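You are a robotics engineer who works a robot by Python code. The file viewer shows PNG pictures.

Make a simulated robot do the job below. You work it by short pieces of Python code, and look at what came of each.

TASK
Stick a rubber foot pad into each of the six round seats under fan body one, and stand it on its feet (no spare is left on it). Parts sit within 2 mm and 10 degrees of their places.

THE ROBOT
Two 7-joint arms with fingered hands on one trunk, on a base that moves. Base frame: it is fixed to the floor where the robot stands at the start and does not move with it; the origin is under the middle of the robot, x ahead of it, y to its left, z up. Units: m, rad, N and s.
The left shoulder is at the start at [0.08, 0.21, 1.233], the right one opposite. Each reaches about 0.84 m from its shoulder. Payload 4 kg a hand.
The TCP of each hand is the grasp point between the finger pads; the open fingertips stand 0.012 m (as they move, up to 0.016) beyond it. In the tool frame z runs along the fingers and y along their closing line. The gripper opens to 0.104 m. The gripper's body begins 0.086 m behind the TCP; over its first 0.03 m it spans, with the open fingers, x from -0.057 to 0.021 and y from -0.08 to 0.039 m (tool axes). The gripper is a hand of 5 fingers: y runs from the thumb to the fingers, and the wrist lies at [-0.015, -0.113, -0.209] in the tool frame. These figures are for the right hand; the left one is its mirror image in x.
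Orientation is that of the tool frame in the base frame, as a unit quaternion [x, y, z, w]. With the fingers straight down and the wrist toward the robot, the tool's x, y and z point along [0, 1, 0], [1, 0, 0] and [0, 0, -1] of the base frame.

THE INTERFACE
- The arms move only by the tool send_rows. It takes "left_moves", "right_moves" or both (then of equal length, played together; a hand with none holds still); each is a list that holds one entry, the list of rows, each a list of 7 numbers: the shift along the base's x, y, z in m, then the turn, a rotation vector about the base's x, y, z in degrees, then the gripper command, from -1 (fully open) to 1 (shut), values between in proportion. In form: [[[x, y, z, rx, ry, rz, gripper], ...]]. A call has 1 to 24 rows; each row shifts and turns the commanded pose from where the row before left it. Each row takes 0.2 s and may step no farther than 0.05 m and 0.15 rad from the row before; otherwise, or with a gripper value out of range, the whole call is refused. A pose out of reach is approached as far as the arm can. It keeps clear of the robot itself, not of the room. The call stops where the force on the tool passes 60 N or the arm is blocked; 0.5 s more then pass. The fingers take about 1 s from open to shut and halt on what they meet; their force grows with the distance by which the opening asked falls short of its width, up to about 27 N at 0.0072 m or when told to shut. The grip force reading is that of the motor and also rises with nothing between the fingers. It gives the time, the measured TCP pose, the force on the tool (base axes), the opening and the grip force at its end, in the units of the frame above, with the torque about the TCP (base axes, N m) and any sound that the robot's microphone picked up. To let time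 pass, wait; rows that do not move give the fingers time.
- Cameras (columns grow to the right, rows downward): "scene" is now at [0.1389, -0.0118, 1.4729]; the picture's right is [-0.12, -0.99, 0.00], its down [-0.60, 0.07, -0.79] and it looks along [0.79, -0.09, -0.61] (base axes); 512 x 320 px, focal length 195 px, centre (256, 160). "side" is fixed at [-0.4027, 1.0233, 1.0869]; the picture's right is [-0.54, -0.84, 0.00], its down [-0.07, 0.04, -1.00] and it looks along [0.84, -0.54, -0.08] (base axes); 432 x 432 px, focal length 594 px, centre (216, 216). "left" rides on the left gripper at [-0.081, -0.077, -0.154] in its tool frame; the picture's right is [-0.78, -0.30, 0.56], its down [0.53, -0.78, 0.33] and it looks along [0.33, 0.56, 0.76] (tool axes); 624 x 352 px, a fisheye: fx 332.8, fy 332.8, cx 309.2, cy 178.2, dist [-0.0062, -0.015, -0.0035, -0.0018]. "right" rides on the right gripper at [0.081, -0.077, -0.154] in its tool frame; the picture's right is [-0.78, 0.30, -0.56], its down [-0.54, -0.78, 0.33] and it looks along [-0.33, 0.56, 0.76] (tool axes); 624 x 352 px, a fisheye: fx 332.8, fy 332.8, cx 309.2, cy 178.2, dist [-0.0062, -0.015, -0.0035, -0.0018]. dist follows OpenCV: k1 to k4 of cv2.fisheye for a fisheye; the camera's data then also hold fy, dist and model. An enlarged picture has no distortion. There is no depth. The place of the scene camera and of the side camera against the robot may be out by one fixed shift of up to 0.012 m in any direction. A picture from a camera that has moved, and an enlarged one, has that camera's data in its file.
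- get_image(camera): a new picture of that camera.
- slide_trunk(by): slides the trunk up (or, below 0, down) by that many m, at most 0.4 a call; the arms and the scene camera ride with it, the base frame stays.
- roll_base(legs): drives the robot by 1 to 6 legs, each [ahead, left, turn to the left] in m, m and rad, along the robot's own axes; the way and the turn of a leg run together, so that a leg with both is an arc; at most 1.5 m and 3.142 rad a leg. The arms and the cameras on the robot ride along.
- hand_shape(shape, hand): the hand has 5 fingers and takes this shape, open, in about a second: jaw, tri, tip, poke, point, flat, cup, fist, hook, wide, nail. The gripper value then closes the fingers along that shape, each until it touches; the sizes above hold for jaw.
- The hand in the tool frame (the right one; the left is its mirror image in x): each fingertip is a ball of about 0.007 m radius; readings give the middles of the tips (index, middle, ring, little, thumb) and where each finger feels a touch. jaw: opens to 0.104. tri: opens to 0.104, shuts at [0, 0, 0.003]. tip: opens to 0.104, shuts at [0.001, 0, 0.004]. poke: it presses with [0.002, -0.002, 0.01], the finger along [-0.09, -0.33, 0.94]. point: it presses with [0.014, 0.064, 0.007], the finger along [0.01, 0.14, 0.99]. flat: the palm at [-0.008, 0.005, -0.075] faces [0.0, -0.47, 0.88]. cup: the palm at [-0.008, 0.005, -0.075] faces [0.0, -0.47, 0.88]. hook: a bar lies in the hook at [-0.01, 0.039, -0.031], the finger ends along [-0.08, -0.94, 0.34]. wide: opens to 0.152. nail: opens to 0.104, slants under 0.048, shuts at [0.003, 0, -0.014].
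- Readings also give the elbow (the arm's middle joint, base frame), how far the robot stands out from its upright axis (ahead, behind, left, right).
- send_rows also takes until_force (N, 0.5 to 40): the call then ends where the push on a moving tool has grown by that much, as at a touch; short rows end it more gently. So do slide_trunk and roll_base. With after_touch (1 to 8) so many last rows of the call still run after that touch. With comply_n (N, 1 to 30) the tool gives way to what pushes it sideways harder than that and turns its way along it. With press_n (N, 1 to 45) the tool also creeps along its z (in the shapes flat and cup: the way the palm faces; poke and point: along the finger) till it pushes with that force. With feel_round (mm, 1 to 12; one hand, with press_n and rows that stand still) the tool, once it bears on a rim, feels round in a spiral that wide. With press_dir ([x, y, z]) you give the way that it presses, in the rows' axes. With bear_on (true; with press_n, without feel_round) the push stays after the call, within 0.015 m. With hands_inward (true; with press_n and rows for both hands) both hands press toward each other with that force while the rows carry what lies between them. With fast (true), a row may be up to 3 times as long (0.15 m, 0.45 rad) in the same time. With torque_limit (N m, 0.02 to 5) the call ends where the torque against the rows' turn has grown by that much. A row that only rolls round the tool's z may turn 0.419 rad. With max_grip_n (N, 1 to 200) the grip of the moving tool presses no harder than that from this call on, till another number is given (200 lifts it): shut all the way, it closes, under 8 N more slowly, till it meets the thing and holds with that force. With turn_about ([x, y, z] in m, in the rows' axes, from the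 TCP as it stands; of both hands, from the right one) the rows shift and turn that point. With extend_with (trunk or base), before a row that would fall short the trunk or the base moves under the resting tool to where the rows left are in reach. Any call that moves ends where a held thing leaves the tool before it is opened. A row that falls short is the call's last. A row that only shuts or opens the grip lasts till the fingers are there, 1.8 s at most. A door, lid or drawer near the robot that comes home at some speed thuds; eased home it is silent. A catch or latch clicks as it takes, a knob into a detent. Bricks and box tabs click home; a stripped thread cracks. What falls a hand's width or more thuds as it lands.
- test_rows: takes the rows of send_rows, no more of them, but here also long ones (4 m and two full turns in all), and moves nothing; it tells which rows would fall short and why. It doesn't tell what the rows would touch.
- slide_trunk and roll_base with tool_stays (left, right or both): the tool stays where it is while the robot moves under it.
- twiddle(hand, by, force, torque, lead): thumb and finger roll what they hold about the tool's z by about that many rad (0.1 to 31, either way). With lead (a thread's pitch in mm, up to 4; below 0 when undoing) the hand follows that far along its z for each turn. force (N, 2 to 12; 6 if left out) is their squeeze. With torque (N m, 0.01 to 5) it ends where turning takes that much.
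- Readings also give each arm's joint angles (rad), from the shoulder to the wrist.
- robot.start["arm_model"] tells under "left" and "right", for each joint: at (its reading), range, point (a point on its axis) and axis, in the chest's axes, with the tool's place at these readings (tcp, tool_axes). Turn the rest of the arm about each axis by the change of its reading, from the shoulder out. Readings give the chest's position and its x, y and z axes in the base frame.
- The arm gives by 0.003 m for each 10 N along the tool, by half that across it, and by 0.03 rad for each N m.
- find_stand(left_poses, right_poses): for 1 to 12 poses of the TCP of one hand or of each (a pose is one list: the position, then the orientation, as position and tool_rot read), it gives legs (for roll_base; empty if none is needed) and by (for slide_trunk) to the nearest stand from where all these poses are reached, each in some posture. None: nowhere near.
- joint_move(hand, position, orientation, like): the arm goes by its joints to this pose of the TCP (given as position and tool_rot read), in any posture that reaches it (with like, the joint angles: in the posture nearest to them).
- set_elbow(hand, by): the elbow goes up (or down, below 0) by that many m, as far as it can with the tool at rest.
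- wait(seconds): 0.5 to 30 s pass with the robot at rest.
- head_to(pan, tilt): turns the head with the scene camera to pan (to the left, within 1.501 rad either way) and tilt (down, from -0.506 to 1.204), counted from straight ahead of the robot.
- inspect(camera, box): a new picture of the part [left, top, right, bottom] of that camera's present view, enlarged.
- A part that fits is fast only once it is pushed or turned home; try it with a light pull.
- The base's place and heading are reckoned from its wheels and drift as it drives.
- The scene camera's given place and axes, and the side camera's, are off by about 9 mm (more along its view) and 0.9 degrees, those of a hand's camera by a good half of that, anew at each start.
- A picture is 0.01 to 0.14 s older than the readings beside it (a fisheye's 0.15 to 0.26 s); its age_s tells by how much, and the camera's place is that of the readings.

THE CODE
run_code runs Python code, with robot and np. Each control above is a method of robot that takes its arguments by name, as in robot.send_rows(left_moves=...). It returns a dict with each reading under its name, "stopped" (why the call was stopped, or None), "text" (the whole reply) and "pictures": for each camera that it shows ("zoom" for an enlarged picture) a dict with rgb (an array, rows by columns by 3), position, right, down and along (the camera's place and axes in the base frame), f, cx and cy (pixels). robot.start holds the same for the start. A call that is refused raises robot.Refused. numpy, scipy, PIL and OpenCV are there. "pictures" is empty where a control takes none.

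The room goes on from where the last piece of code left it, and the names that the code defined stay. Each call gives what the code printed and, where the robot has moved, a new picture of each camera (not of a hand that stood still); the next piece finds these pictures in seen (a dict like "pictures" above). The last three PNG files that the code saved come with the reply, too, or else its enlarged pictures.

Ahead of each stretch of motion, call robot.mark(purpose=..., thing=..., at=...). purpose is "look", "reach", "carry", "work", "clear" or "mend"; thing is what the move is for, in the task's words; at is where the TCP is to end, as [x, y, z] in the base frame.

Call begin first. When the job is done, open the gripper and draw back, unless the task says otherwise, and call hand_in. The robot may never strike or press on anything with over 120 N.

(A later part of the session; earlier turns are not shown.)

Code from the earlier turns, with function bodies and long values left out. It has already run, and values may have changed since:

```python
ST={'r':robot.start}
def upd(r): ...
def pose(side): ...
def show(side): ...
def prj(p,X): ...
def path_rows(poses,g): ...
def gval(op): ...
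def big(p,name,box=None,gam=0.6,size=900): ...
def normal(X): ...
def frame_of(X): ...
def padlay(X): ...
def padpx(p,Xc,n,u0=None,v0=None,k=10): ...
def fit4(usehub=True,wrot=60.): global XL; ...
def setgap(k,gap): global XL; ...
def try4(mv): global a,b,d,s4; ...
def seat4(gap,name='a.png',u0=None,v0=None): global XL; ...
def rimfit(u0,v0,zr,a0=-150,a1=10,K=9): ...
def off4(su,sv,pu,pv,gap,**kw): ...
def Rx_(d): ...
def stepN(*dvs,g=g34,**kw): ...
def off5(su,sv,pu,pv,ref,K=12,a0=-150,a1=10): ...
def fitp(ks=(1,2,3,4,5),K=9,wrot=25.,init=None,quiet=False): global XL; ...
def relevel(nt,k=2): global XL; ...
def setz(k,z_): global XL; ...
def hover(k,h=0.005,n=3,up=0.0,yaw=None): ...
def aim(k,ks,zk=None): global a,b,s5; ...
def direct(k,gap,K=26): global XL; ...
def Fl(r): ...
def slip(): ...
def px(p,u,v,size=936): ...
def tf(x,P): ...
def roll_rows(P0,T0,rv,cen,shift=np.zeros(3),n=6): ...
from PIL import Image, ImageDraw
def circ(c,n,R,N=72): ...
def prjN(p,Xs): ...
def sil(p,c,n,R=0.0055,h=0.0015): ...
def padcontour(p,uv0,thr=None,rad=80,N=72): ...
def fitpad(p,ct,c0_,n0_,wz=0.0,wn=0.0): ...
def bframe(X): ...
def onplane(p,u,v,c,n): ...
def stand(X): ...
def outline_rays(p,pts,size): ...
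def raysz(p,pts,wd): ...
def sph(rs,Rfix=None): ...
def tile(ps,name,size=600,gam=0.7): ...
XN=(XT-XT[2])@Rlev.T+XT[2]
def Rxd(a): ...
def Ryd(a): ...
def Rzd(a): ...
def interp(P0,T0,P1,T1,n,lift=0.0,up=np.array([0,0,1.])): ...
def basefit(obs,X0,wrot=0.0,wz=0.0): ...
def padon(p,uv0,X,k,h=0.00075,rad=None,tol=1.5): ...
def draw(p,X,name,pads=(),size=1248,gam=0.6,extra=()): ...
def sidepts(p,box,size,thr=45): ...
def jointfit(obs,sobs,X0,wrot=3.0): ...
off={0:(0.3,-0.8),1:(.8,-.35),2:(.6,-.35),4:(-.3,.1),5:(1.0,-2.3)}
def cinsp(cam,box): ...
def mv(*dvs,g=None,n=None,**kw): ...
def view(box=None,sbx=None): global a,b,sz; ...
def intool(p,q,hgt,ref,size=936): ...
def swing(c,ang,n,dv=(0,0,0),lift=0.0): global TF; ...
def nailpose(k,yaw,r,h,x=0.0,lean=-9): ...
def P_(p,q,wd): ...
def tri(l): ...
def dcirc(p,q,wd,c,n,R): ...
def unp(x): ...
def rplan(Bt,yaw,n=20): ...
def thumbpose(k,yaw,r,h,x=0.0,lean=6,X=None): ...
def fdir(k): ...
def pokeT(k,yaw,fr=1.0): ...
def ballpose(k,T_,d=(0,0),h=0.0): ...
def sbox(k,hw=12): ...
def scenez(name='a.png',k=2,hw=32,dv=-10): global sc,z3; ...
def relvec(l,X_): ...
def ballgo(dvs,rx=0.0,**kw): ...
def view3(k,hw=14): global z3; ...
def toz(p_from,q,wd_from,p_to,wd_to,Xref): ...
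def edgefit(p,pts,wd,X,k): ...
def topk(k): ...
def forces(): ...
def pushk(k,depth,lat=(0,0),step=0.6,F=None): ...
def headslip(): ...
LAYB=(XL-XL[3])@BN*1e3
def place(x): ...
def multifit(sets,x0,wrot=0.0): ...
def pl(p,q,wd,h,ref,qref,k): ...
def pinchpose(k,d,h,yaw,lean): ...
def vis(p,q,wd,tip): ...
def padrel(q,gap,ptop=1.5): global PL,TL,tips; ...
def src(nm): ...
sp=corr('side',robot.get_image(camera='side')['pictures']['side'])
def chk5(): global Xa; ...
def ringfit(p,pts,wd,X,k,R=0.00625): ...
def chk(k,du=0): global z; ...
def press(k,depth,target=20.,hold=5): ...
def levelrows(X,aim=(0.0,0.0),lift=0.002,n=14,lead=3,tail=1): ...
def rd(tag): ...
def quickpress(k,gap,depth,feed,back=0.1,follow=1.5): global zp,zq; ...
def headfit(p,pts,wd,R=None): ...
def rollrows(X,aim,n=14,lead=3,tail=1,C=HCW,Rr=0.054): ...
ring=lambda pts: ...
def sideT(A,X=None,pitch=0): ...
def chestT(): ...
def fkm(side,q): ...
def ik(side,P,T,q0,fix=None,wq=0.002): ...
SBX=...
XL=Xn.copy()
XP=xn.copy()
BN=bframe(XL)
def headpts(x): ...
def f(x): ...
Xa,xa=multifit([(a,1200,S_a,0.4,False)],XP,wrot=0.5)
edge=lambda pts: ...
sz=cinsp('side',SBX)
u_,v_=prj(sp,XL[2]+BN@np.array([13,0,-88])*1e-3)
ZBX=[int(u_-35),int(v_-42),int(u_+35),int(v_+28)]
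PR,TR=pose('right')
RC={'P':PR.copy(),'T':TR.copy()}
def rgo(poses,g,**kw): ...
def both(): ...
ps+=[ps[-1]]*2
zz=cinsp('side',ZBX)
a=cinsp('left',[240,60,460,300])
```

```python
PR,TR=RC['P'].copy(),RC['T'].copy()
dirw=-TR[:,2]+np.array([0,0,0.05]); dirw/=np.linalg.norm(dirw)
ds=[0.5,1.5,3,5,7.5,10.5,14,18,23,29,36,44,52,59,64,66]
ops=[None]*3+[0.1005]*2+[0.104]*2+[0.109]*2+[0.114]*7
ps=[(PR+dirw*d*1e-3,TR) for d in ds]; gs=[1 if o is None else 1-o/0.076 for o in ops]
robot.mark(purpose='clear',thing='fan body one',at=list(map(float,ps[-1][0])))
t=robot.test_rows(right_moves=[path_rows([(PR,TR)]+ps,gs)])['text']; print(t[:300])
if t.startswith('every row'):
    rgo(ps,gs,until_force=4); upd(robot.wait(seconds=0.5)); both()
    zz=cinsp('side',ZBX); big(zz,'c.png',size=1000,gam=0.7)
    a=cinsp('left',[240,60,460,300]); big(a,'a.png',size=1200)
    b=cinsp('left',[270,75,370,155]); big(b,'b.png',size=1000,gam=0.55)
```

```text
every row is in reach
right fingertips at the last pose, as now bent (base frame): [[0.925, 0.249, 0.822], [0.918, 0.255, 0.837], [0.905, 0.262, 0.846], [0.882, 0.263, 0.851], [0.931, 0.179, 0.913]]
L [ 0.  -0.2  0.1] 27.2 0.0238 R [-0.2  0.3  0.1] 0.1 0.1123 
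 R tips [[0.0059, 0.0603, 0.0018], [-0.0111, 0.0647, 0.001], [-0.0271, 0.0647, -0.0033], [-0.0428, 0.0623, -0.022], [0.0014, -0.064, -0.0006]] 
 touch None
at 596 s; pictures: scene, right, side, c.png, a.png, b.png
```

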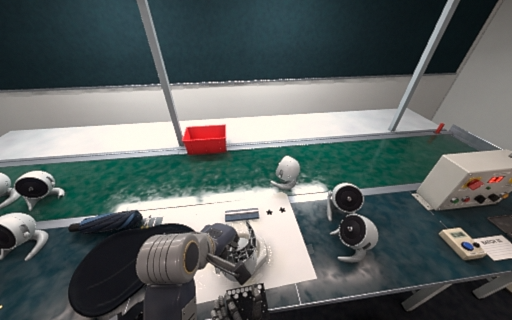

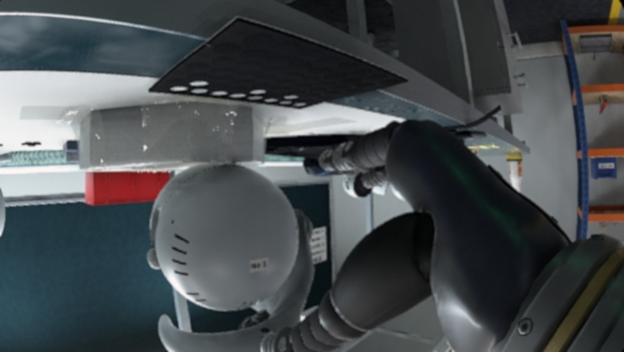

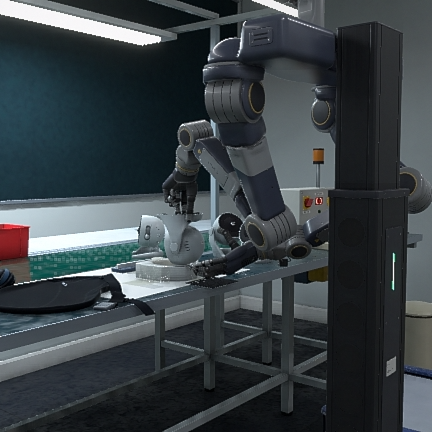

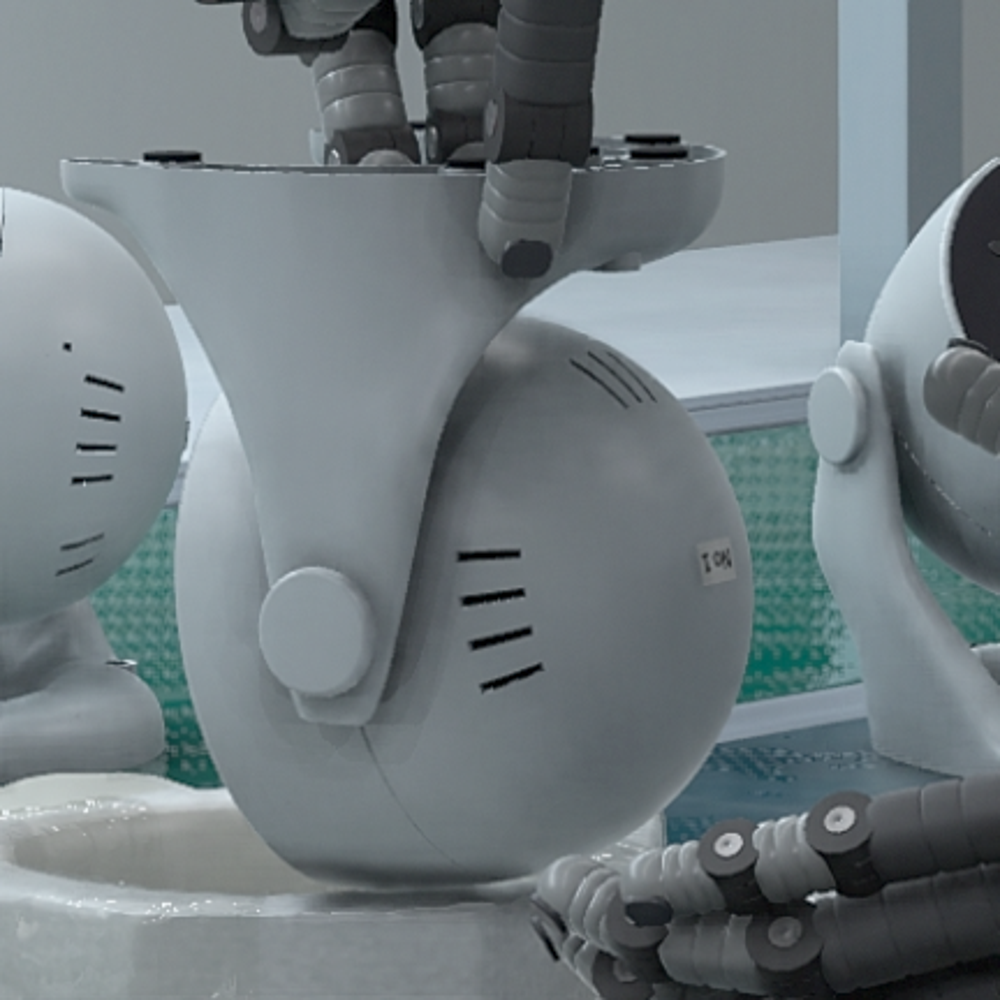

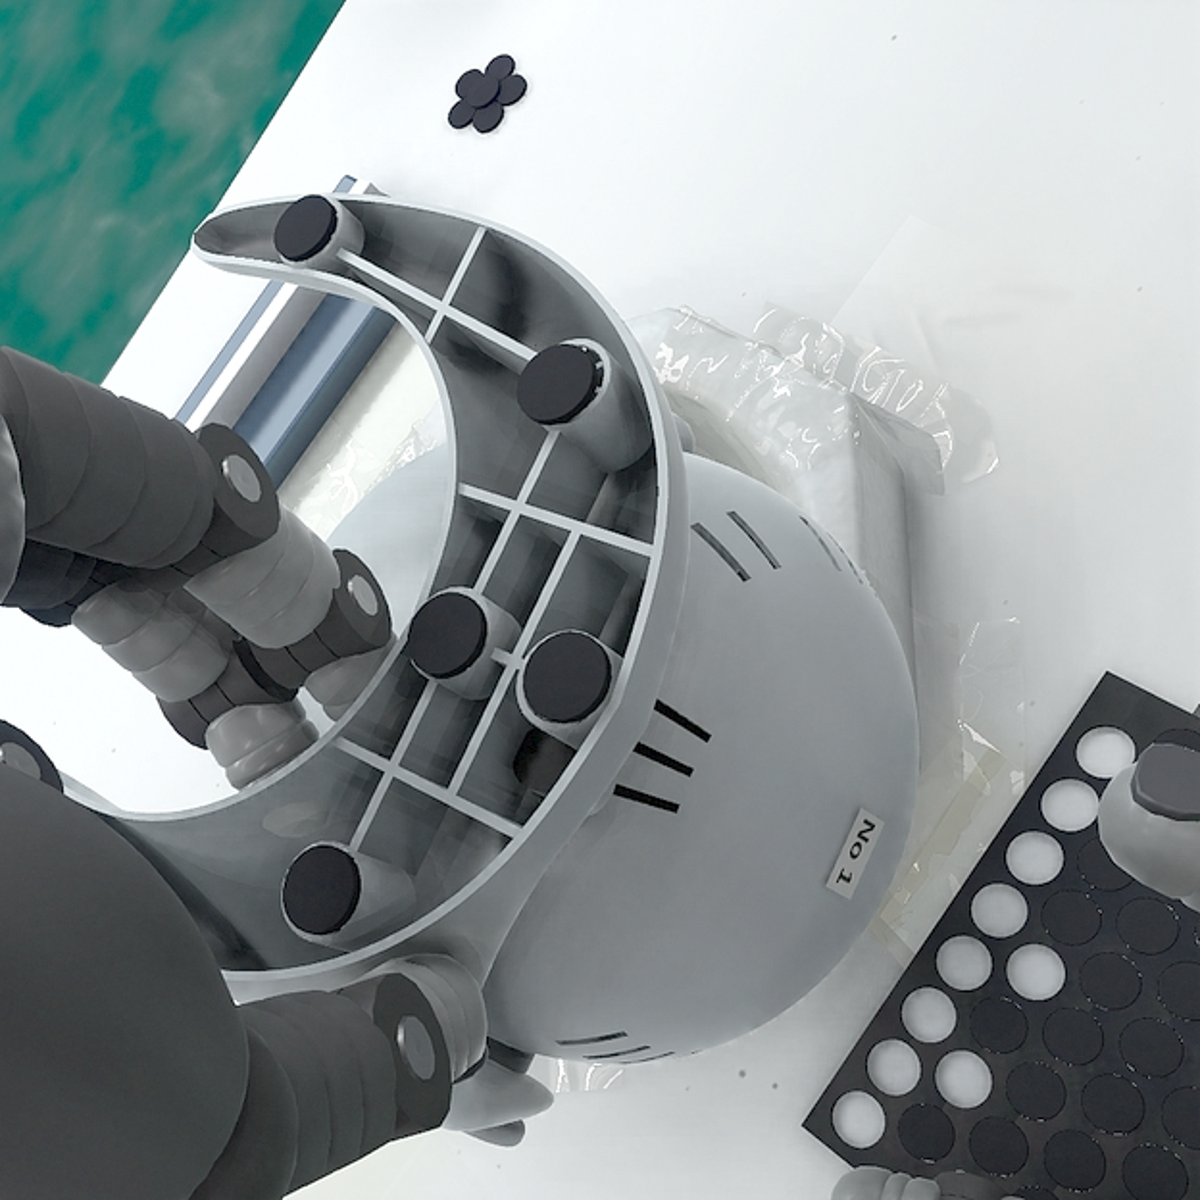

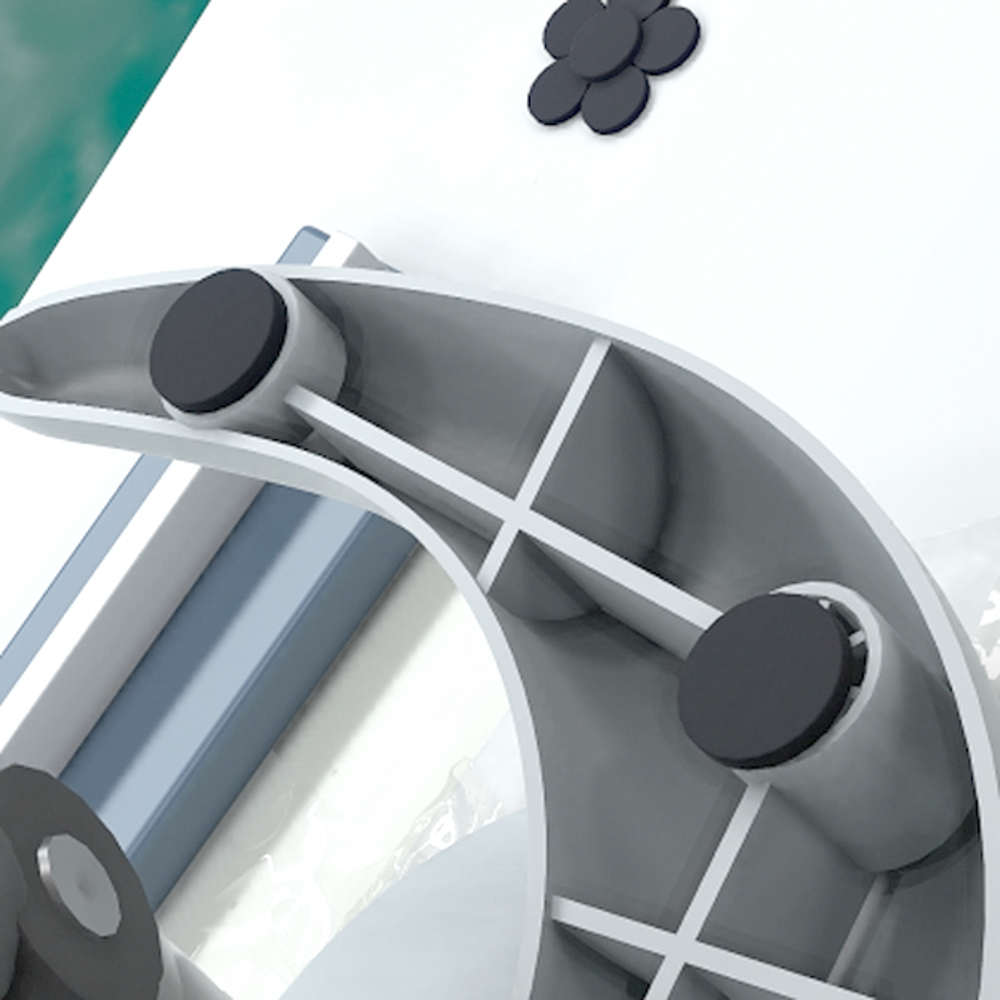

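```python
S_a={8:(444,309),7:(518,506),10:(576,527),9:(514,660),6:(391,770),11:(452,797),(2,-0.2,0.3,1.5):(444,635),(3,-0.45,-0.35,1.5):(567,675),(1,-0.45,-0.22,1.5):(319,888)}
S_b={8:(516,517),7:(679,951)}
Xa,xa=multifit([(a,1200,S_a,0.4,False),(b,1000,S_b,0.3,False)],XP,wrot=0.3); Ba=bframe(Xa)
Xr,dx,res=ringfit(b,[(163,402),(180,424),(210,429),(245,410),(280,370),(300,325),(297,290),(278,270)],1000,Xa,5); print(dx,res); print(5,padon(b,px(b,217,340,1000),Xr,5)[:3])
Xr,dx,res=ringfit(b,[(738,777),(765,784),(805,772),(845,738),(875,690),(883,645),(868,603),(835,583),(800,585)],1000,Xa,4); print(dx,res); print(4,padon(b,px(b,763,680,1000),Xr,4)[:3])
rr=cinsp('right',[130,150,340,352]); big(rr,'b.png',size=1100,gam=0.6)
u_,v_=prj(sp,XL[2]+BN@[0.02,0,0]); zs=cinsp('side',[int(u_-30),int(v_-20),int(u_+30),int(v_+20)]); big(zs,'c.png',size=1200,box=(0,140,432,300))
```

```text
seat3 [988.2 -95.7 963.1] yaw,pitch(front down +),roll(right down +) [31.3 -0.5  1. ] shifts [] rms 0.45 max 1.2
[-0.42 -0.14] [-0.05  0.25  0.44  0.03 -0.33 -0.02  0.22  0.42]
5 (array([ 0.52, -0.04]), 72, np.float64(0.1))
[-0.14  0.28] [ 0.33  0.54  0.31 -0.15 -0.22 -0.    0.33  0.48  0.29]
4 (array([1.  , 0.59]), 58, np.float64(0.08))
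at 596 s; pictures: b.png, c.png
```

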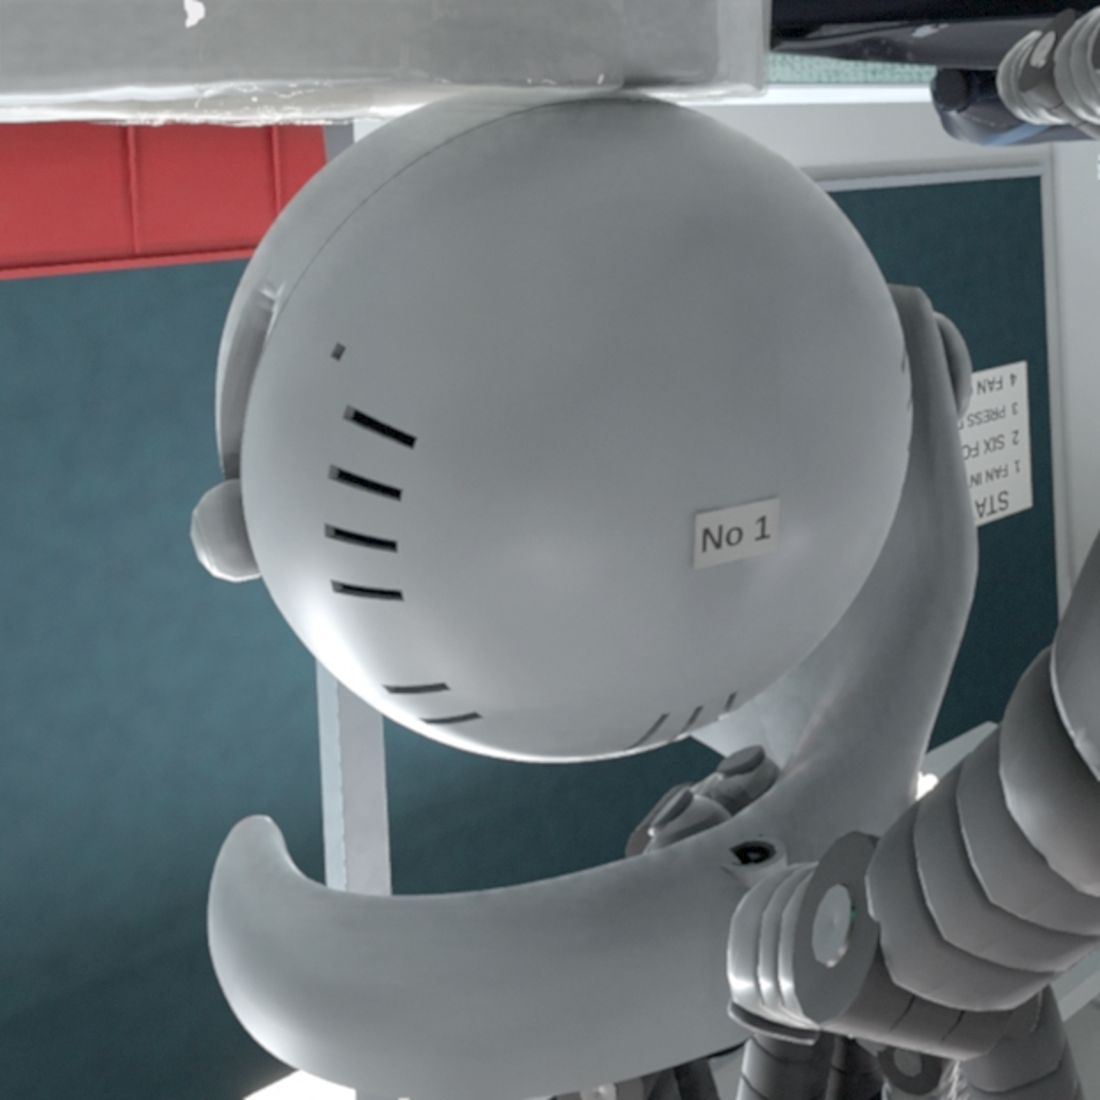

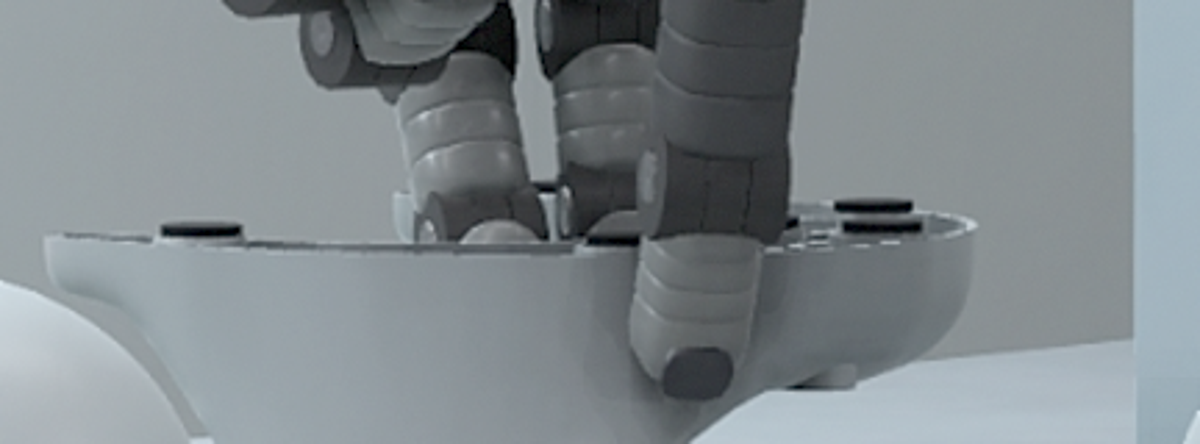

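```python
S_s={(0,0.3,-0.8,0.75):(201,229+389),(3,-0.45,-0.35,0.75):(881,226+389),(4,1.1,0.6,0.75):(874,205+389)}
Xn,xn=multifit([(a,1200,S_a,0.4,True),(zs,1200,S_s,0.3,True),(a,1200,{7:(518,506)},1.0,False),(zs,1200,{(4,1.1,0.6,0.75):(874,594)},1.5,False)],xa)
XL=Xn.copy(); XP=xn.copy(); BN=bframe(XL); nN=normal(XL); off[4]=np.array([1.1,0.65]); off[5]=np.array([0.5,0.0])
HCW=XL[3]+BN@np.array([38,0,-87])*1e-3
THB=np.array([0.0,0.0,0.003])   # thumb ball: x and z in the tool
def pinchR(k,A,op,gap,tilt=0.0,d=(0,0)):
    """right hand's pose: thumb ball gap mm over the pad, opening op"""
    T_=sideT(A)@Rxd(tilt); c=XL[k]+BN@np.r_[off[k]+np.array(d),1.5+gap+7]*1e-3
    return c-T_@(THB+[0,-(op/2+0.0075),0]),T_
print(np.round(sideT(64)@Rxd(4),2))
P4,T4=pinchR(4,64,0.038,7,tilt=4); Ppre=P4-T4[:,2]*0.05
ps=interp(RC['P'],RC['T'],Ppre,T4,16)
ps=[(p+np.array([-0.012,-0.02,0])*np.sin(np.pi*(i+1)/16),t) for i,(p,t) in enumerate(ps)]
ops=np.interp(np.arange(16),[0,7,15],[0.1,0.038,0.038])
for (p,t),o in list(zip(ps,ops))[::2]:
    tips=np.array([p+t@np.array(v) for v in ([0.008,o/2+0.007,0.004],[-0.009,o/2+0.007,0.004],[0,-o/2-0.007,0.003])])
    print(np.round(p,3),'head clr',np.round((np.linalg.norm(tips-HCW,axis=1).min()-0.066)*1e3),'thumb in base frame',np.round((tips[2]-XL[3])@BN*1e3))
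P5,T5=pinchR(5,118,0.028,7)
full=ps+[(P4,T4),(Ppre,T4)]+interp(Ppre,T4,P5-T5[:,2]*0.04,T5,5)+[(P5,T5)]
print(robot.test_rows(right_moves=[path_rows([(RC['P'],RC['T'])]+full,0)])['text'][:500])
qr=np.array(ST['r']['right_joint angles'])
for P_t,T_t in ((P4,T4),(P5,T5)):
    q,e=ik('right',P_t,T_t,qr); print(np.round(q,2),round(e,4),np.round(fkm('right',q)[2][3],3)); qr=q
```

```text
seat3 [987.9 -96.7 962.2] yaw,pitch(front down +),roll(right down +) [31.3 -0.4  0.9] shifts [-1.1  0.3  1.6  1.9] rms 0.69 max 2.0
[[ 0.9   0.03  0.44]
 [-0.44  0.09  0.89]
 [-0.01 -1.    0.1 ]]
[0.923 0.207 0.871] head clr 26.0 thumb in base frame [-56. -15. -45.]
[0.923 0.195 0.877] head clr 20.0 thumb in base frame [-59. -19. -45.]
[0.928 0.181 0.887] head clr 16.0 thumb in base frame [-58. -26. -39.]
[0.937 0.167 0.901] head clr 17.0 thumb in base frame [-55. -35. -32.]
[0.948 0.154 0.916] head clr 23.0 thumb in base frame [-50. -47. -20.]
[0.96  0.145 0.929] head clr 29.0 thumb in base frame [-43. -57.  -5.]
[0.971 0.142 0.94 ] head clr 32.0 thumb in base frame [-35. -63.   5.]
[0.98  0.145 0.945] head clr 30.0 thumb in base frame [-26. -64.  11.]
every row is in reach
right fingertips at the last pose, as now bent (base frame): [[1.067, 0.216, 0.896], [1.053, 0.207, 0.891], [1.041, 0.196, 0.89], [1.036, 0.171, 0.893], [1.064, 0.207, 1.02]]
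[ 0.44 -0.4  -0.46  2.16  0.62 -1.13  2.19] 0.0 [ 0.616 -0.068  0.959]
[ 0.36  0.53 -0.41  1.37  1.2  -1.82  1.73] 0.0 [ 0.886 -0.092  0.961]
at 596 s; pictures: scene, side
```

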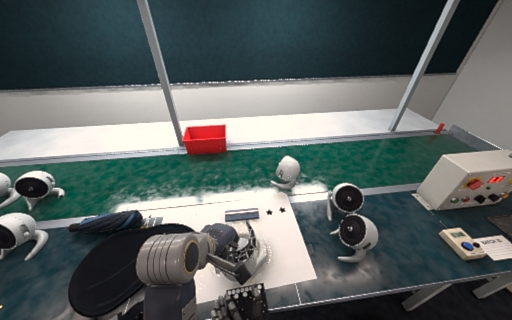

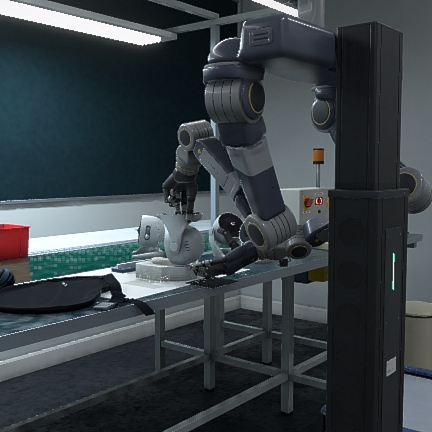

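```python
import inspect as _ins
a=robot.get_image(camera='scene'); b=robot.get_image(camera='side'); c=robot.get_image(camera='left'); d=robot.get_image(camera='right')
from PIL import Image
ims=[Image.fromarray(x['pictures'][k]['rgb']) for x,k in ((a,'scene'),(b,'side'),(c,'left'),(d,'right'))]
W=Image.new('RGB',(1248,800))
W.paste(ims[0],(0,0));W.paste(ims[1],(624,0));W.paste(ims[2],(0,440));W.paste(ims[3],(624,440));W.save('a.png')
```

```text
at 596 s; pictures: a.png
```

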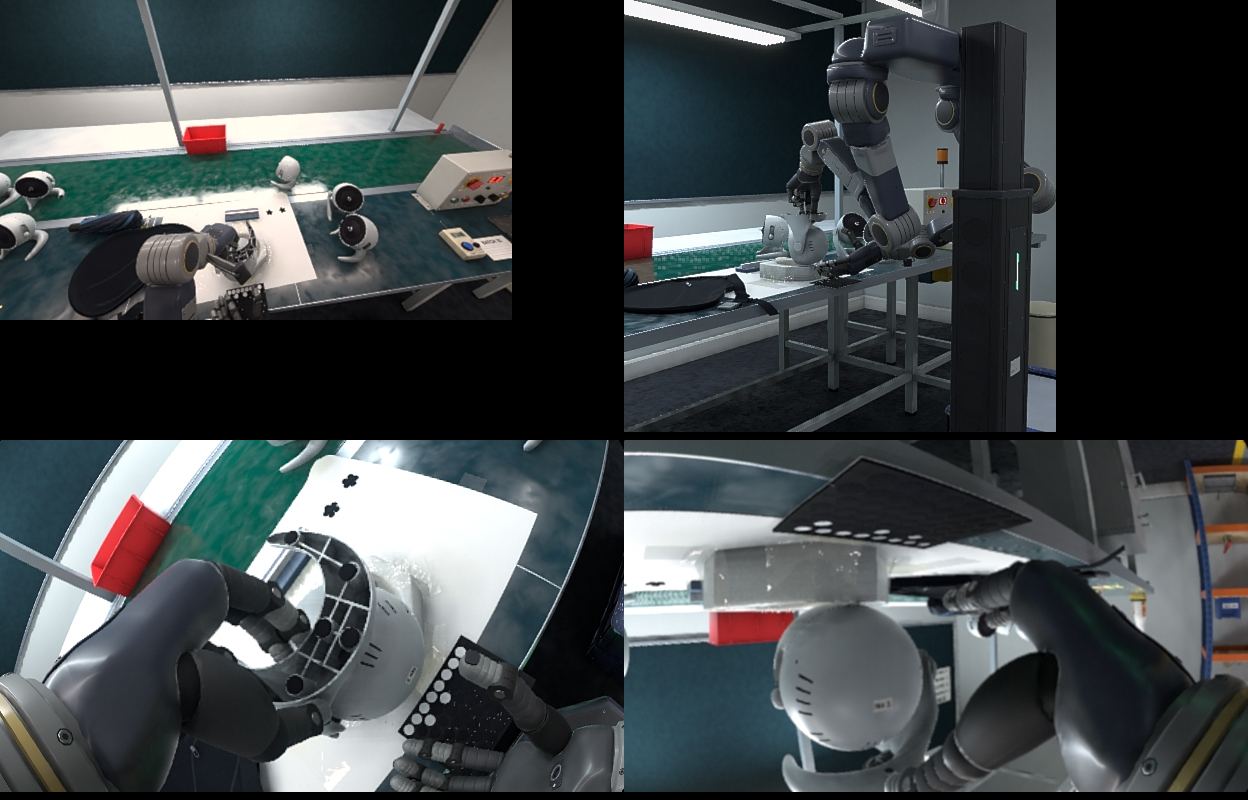

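```python
robot.mark(purpose='reach',thing='rubber foot pad in seat 5 of fan body one (to press it)',at=list(map(float,Ppre)))
upd(robot.hand_shape(shape='tri',hand='right'))
print(np.round(np.array([p for p,_ in ps]),4))
r=rgo(ps,[gval(o) for o in ops])
both(); print(pose('right')[0],RC['P'])
```

```text
[[0.9232 0.2074 0.8713]
 [0.9226 0.2019 0.8734]
 [0.9232 0.1954 0.8769]
 [0.925  0.1884 0.8816]
 [0.9279 0.1811 0.8873]
 [0.9318 0.1737 0.8938]
 [0.9365 0.1665 0.9009]
 [0.9419 0.1599 0.9082]
 [0.9478 0.154  0.9156]
 [0.9539 0.1491 0.9226]
 [0.96   0.1454 0.9292]
 [0.9659 0.1431 0.9349]
 [0.9713 0.1421 0.9396]
 [0.9761 0.1426 0.943 ]
 [0.98   0.1445 0.9452]
 [0.9829 0.1478 0.9459]]
L [-0.1  0.2 -0.4] 26.9 0.0238 R [0.2 0.6 0.7] 0.1 0.0373 
 R tips [[0.0085, 0.0258, 0.0044], [-0.0086, 0.0258, 0.0039], [-0.0255, -0.0073, -0.0554], [-0.0359, -0.008, -0.0606], [0.0, -0.0268, 0.0031]] 
 touch None
[0.9831 0.1471 0.9463] [0.9829 0.1478 0.9459]
at 601 s; pictures: scene, right, side
```

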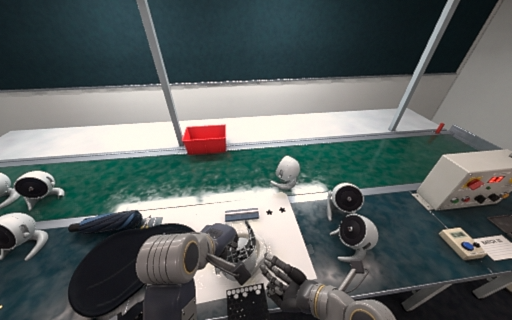

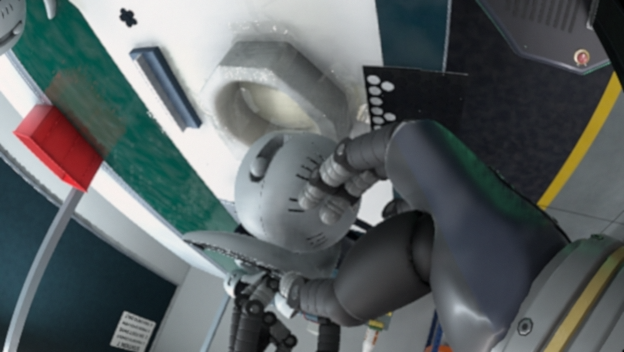

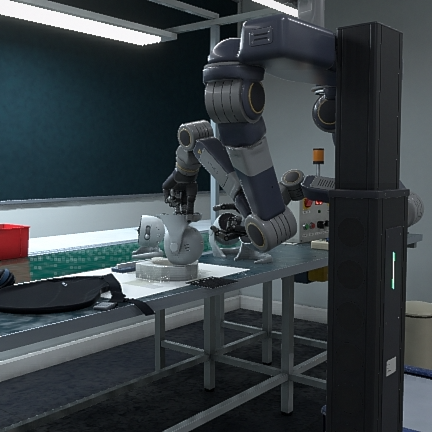

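```python
upd(robot.wait(seconds=0.5))
def tipsW(side='right'):
    P_0,T_0=pose(side); return [P_0+T_0@np.array(t) for t in ST['r'][side+'_fingertips']]
def relB(x,k=4): return np.round((np.array(x)-XL[k])@BN*1e3,1)
print([relB(t) for t in tipsW()])
P_r,T_r=pose('right')
tipsAt=[P4+T4@np.array(t) for t in ST['r']['right_fingertips']]
print('at P4',[relB(t) for t in tipsAt])
a=cinsp('left',[240,60,460,300]); draw(a,XL,'a.png',extra=tipsAt[:2]+tipsAt[4:],size=900)
b=cinsp('right',[170,130,400,330]); 
im=Image.fromarray((255*(b['rgb']/255.)**0.6).astype(np.uint8)); k=1100/im.size[0]; im=im.resize((1100,int(im.size[1]*k)),Image.BICUBIC); d=ImageDraw.Draw(im)
for t,col in [(t,'red') for t in tipsAt[:2]+tipsAt[4:]]+[(t,'cyan') for t in tipsW()[:2]+tipsW()[4:]]+[(XL[i],'yellow') for i in range(6)]:
    q=(np.array(prj(b,t))+.5)*k-.5; rr=b['f']*0.007/np.linalg.norm(t-np.array(b['position']))*k*(1 if col!='yellow' else .2); d.ellipse([q[0]-rr,q[1]-rr,q[0]+rr,q[1]+rr],outline=col)
im.rotate(180).save('b.png')
c=cinsp('side',ZBX); big(c,'c.png',size=900)
```

```text
[array([-32.2, -31. , -39.4]), array([-41.9, -16.9, -39.3]), array([-102.7,  -36.5,  -10.7]), array([-112.8,  -30.6,  -10.3]), array([-41. , -27.1,  13. ])]
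at P4 [array([  9.9,  -3.8, -36.6]), array([  0.3,  10.3, -36.6]), array([-60.6,  -8.7,  -7.7]), array([-70.6,  -2.7,  -7.4]), array([ 1.2,  0.7, 15.8])]
at 602 s; pictures: scene, side, a.png, b.png, c.png
```

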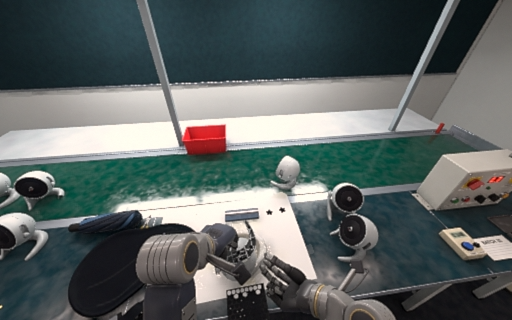

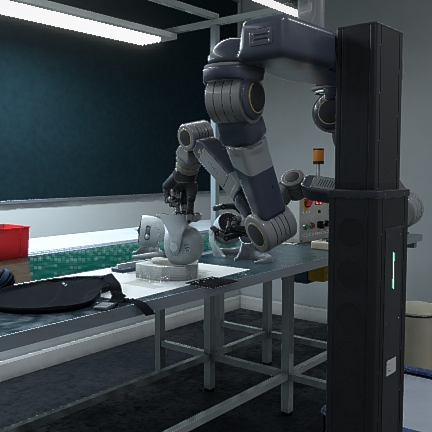

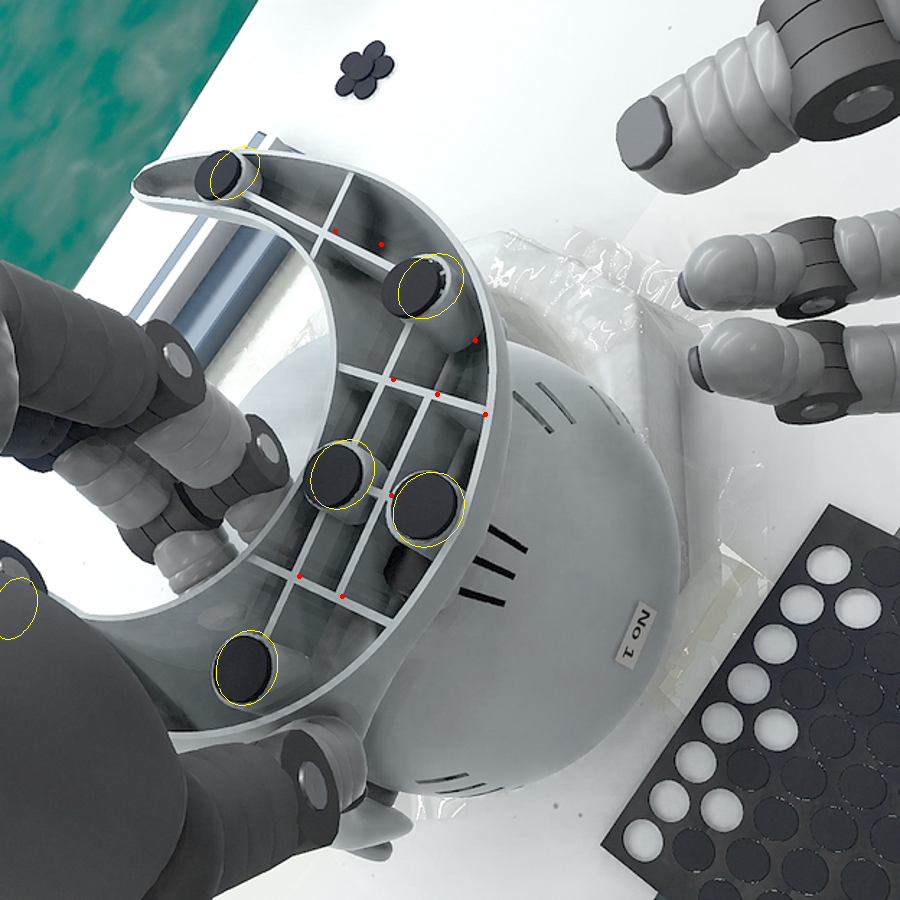

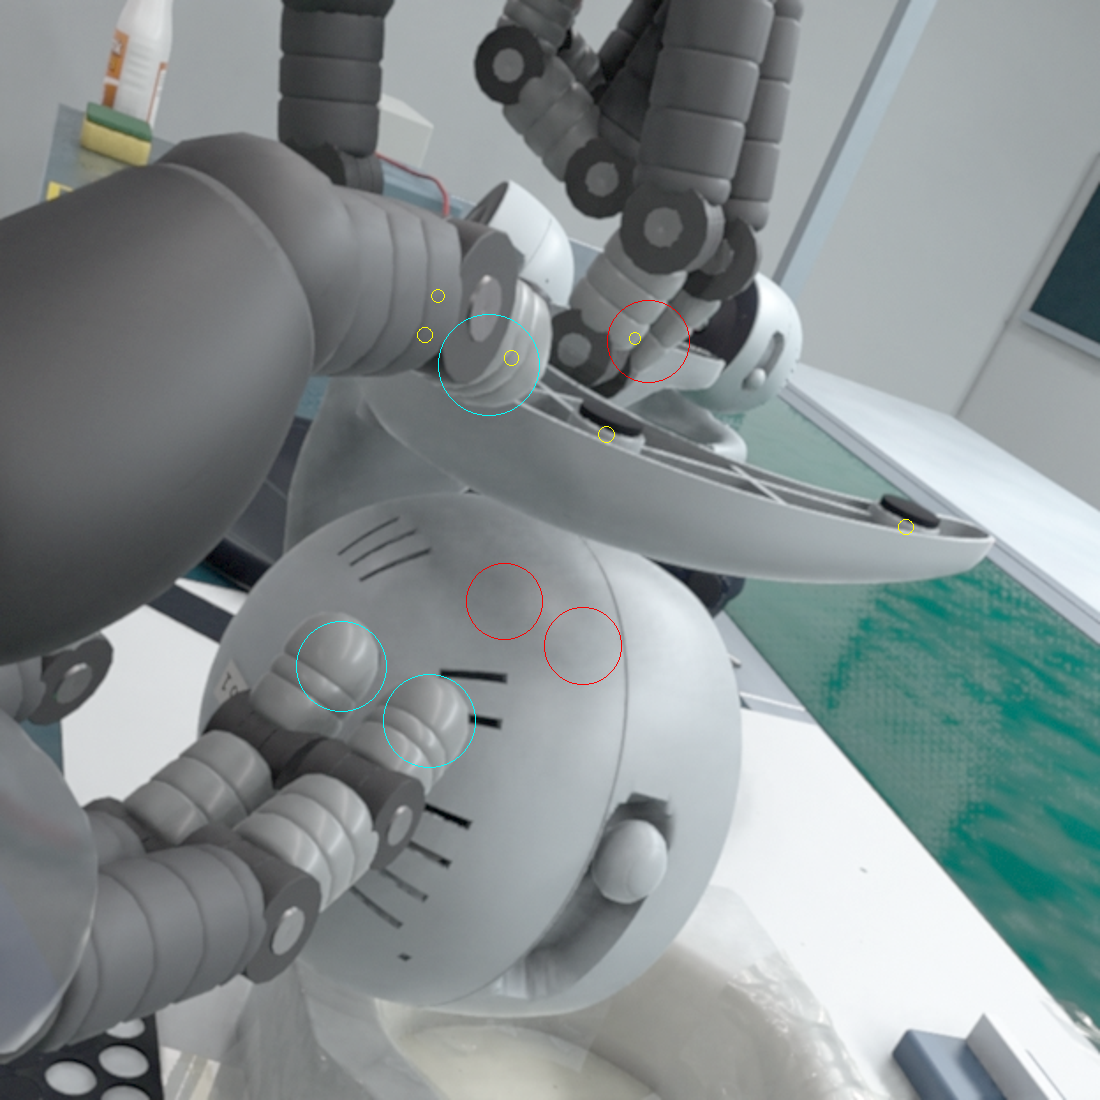

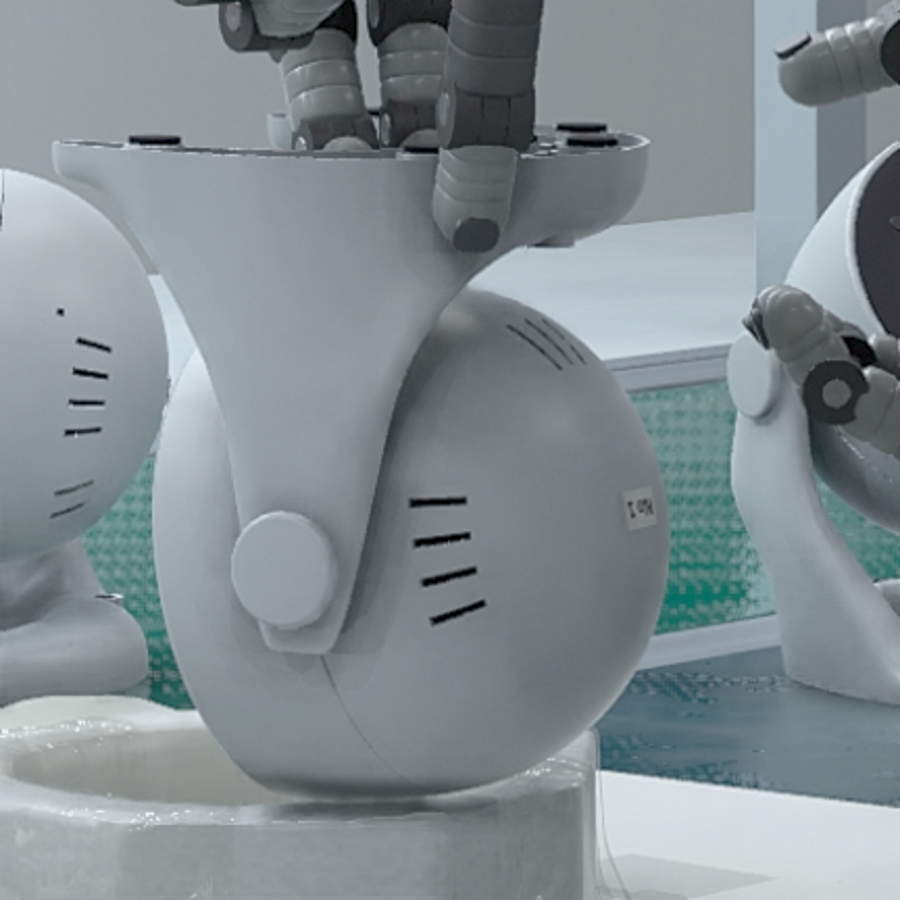

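```python
print(LAYB, off)
aL=cinsp('left',[270,75,370,175]); draw(aL,XL,'a.png',size=1100)
aR=cinsp('right',[175,215,295,295]); draw(aR,XL,'b.png',size=1300)
```

```text
[[ 77.0486  50.0686   0.    ]
 [ 18.7477  36.3821   0.    ]
 [ 18.3897  -0.       0.    ]
 [  0.       0.       0.    ]
 [ 19.0237 -36.371    0.    ]
 [ 77.3747 -50.0083   0.    ]
 [ 18.2825  18.8296  -1.651 ]
 [ 18.4468 -18.7919  -1.5059]
 [ 46.117  -43.0783  -1.6799]
 [  8.5077  -0.0105  -1.4826]
 [  8.8    -18.7     -1.4   ]
 [  8.4     18.6     -1.4   ]] {0: (0.3, -0.8), 1: array([-0.45, -0.22]), 2: array([-0.21,  0.29]), 4: array([1.1 , 0.65]), 5: array([0.5, 0. ]), 3: array([-0.68, -0.28])}
at 602 s; pictures: a.png, b.png
```

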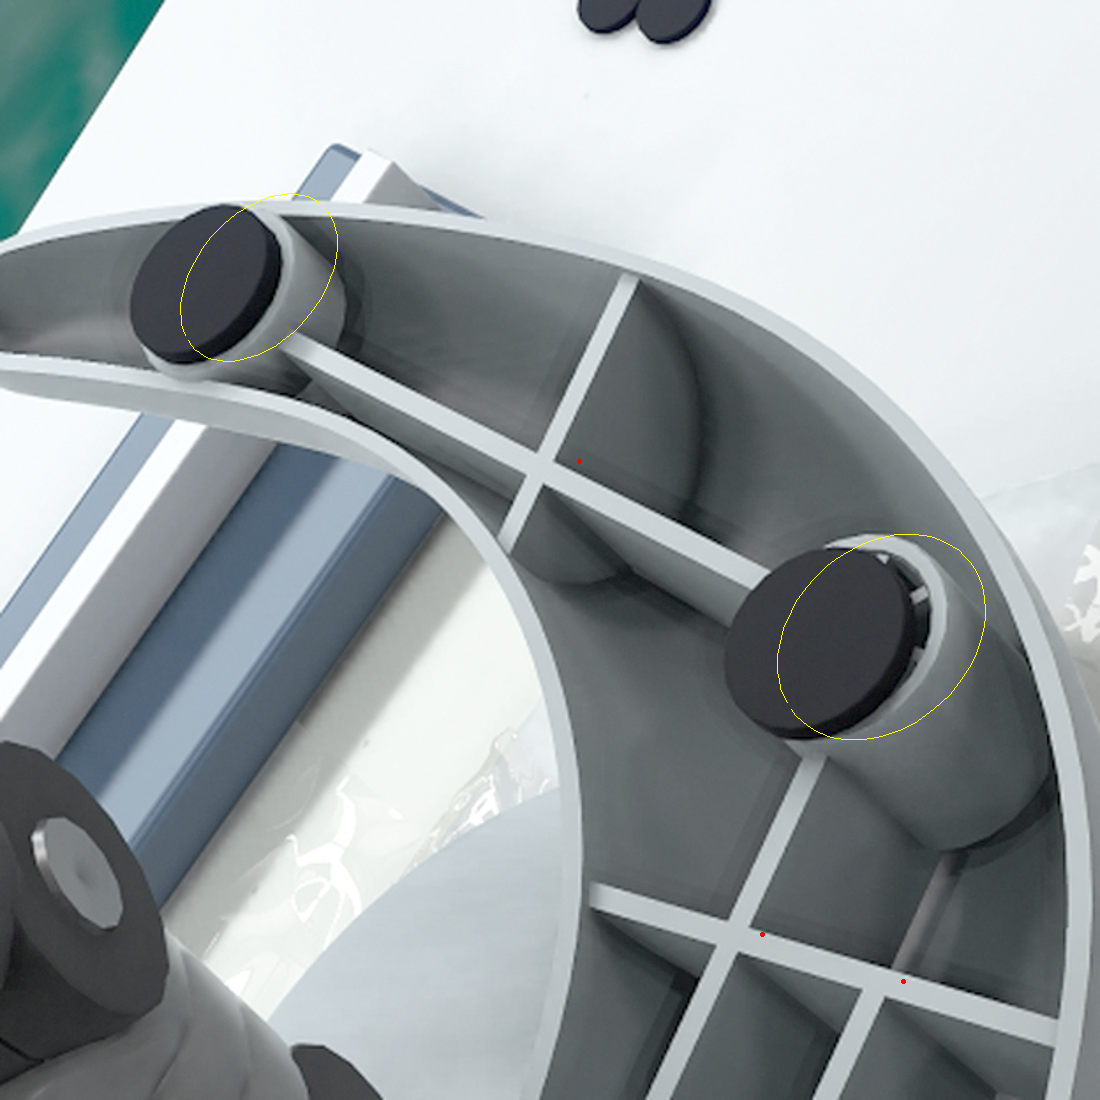

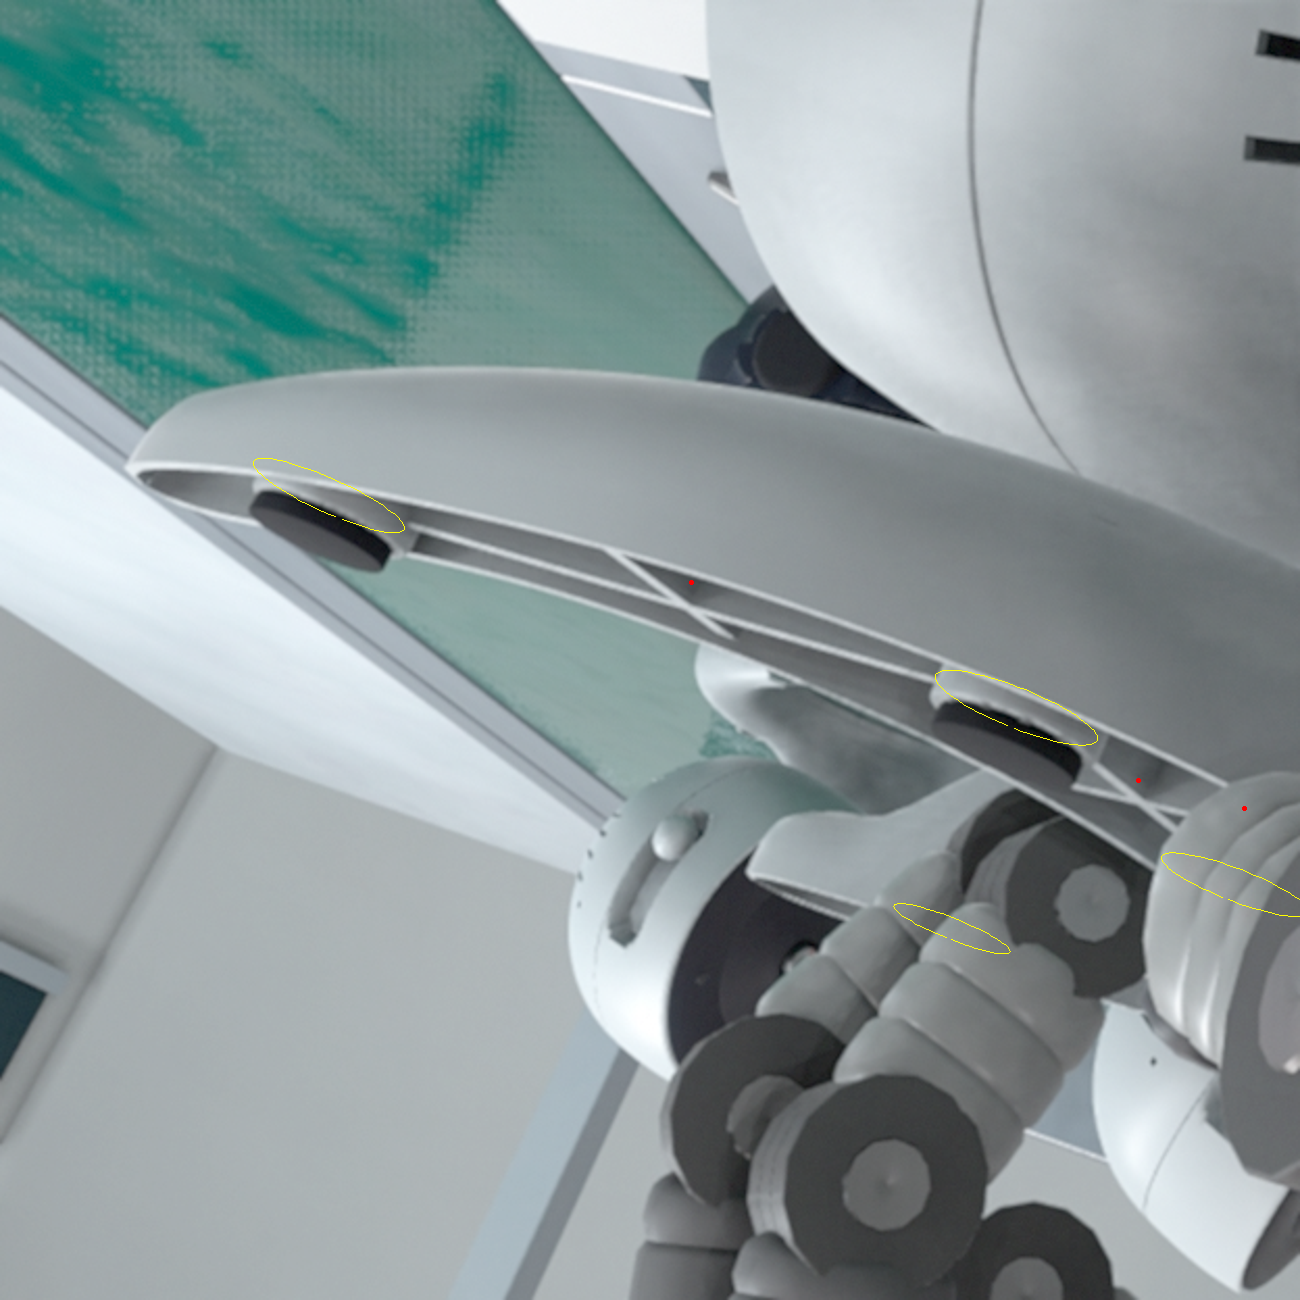

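```python
print(XP)
XN,xn=multifit([(aL,1100,{7:(738,929),8:(541,467),10:(880,982)},0.3,False),(a,900,{6:(297,574),9:(388,494),11:(340,594)},0.4,False),(aR,1300,{8:(680,606),7:(1132,800),5:(331,517),4:(1014,724)},0.4,False)],XP)
print(np.round((XN-XL)[:6]@BN*1e3,1))
draw(aL,XN,'a.png',size=1100); draw(aR,XN,'b.png',size=1300)
X4,c4,res=ringfit(aL,[(830,543),(870,533),(905,543),(935,575),(945,615),(937,655)],1100,XN,4); print(c4,res)
print(padon(aL,P_(aL,(820,642),1100),X4,4)[:3], padon(aL,P_(aL,(820,642),1100),XN,4)[:3],padon(aL,P_(aL,(203,283),1100),XN,5)[:3])
```

```text
[987.9251 -96.6626 962.2449  31.2757  -0.4308   0.9241]
Traceback (most recent call last):
  File "code379", line 2, in <module>
    XN,xn=multifit([(aL,1100,{7:(738,929),8:(541,467),10:(880,982)},0.3,False),(a,900,{6:(297,574),9:(388,494),11:(340,594)},0.4,False),(aR,1300,{8:(680,606),7:(1132,800),5:(331,517),4:(1014,724)},0.4,False)],XP)
          ~~~~~~~~^^^^^^^^^^^^^^^^^^^^^^^^^^^^^^^^^^^^^^^^^^^^^^^^^^^^^^^^^^^^^^^^^^^^^^^^^^^^^^^^^^^^^^^^^^^^^^^^^^^^^^^^^^^^^^^^^^^^^^^^^^^^^^^^^^^^^^^^^^^^^^^^^^^^^^^^^^^^^^^^^^^^^^^^^^^^^^^^^^^^^^^^^^^^^^^^^^
  File "code280", line 20, in multifit
    s_=least_squares(f,np.r_[x0[:6],np.zeros(2*nf)]); x=s_.x
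  File "code280", line 11, in f
    X=place(x); B_=Rot.from_euler('ZYX',x[3:6],degrees=True).as_matrix(); r=[]; j=6
  File "code280", line 6, in place
    return np.array(w(*(x[:3]*1e-3)))+Rot.from_euler('ZYX',[x[3],x[4],x[5]],degrees=True).apply(LAYB*1e-3)
           ~~~~~~~~~~~~~~~~~~~~~~~~~~^~~~~~~~~~~~~~~~~~~~~~~~~~~~~~~~~~~~~~~~~~~~~~~~~~~~~~~~~~~~~~~~~~~~~
ValueError: operands could not be broadcast together with shapes (800,1248) (12,3)
at 602 s; pictures: none, as the robot has not moved
```

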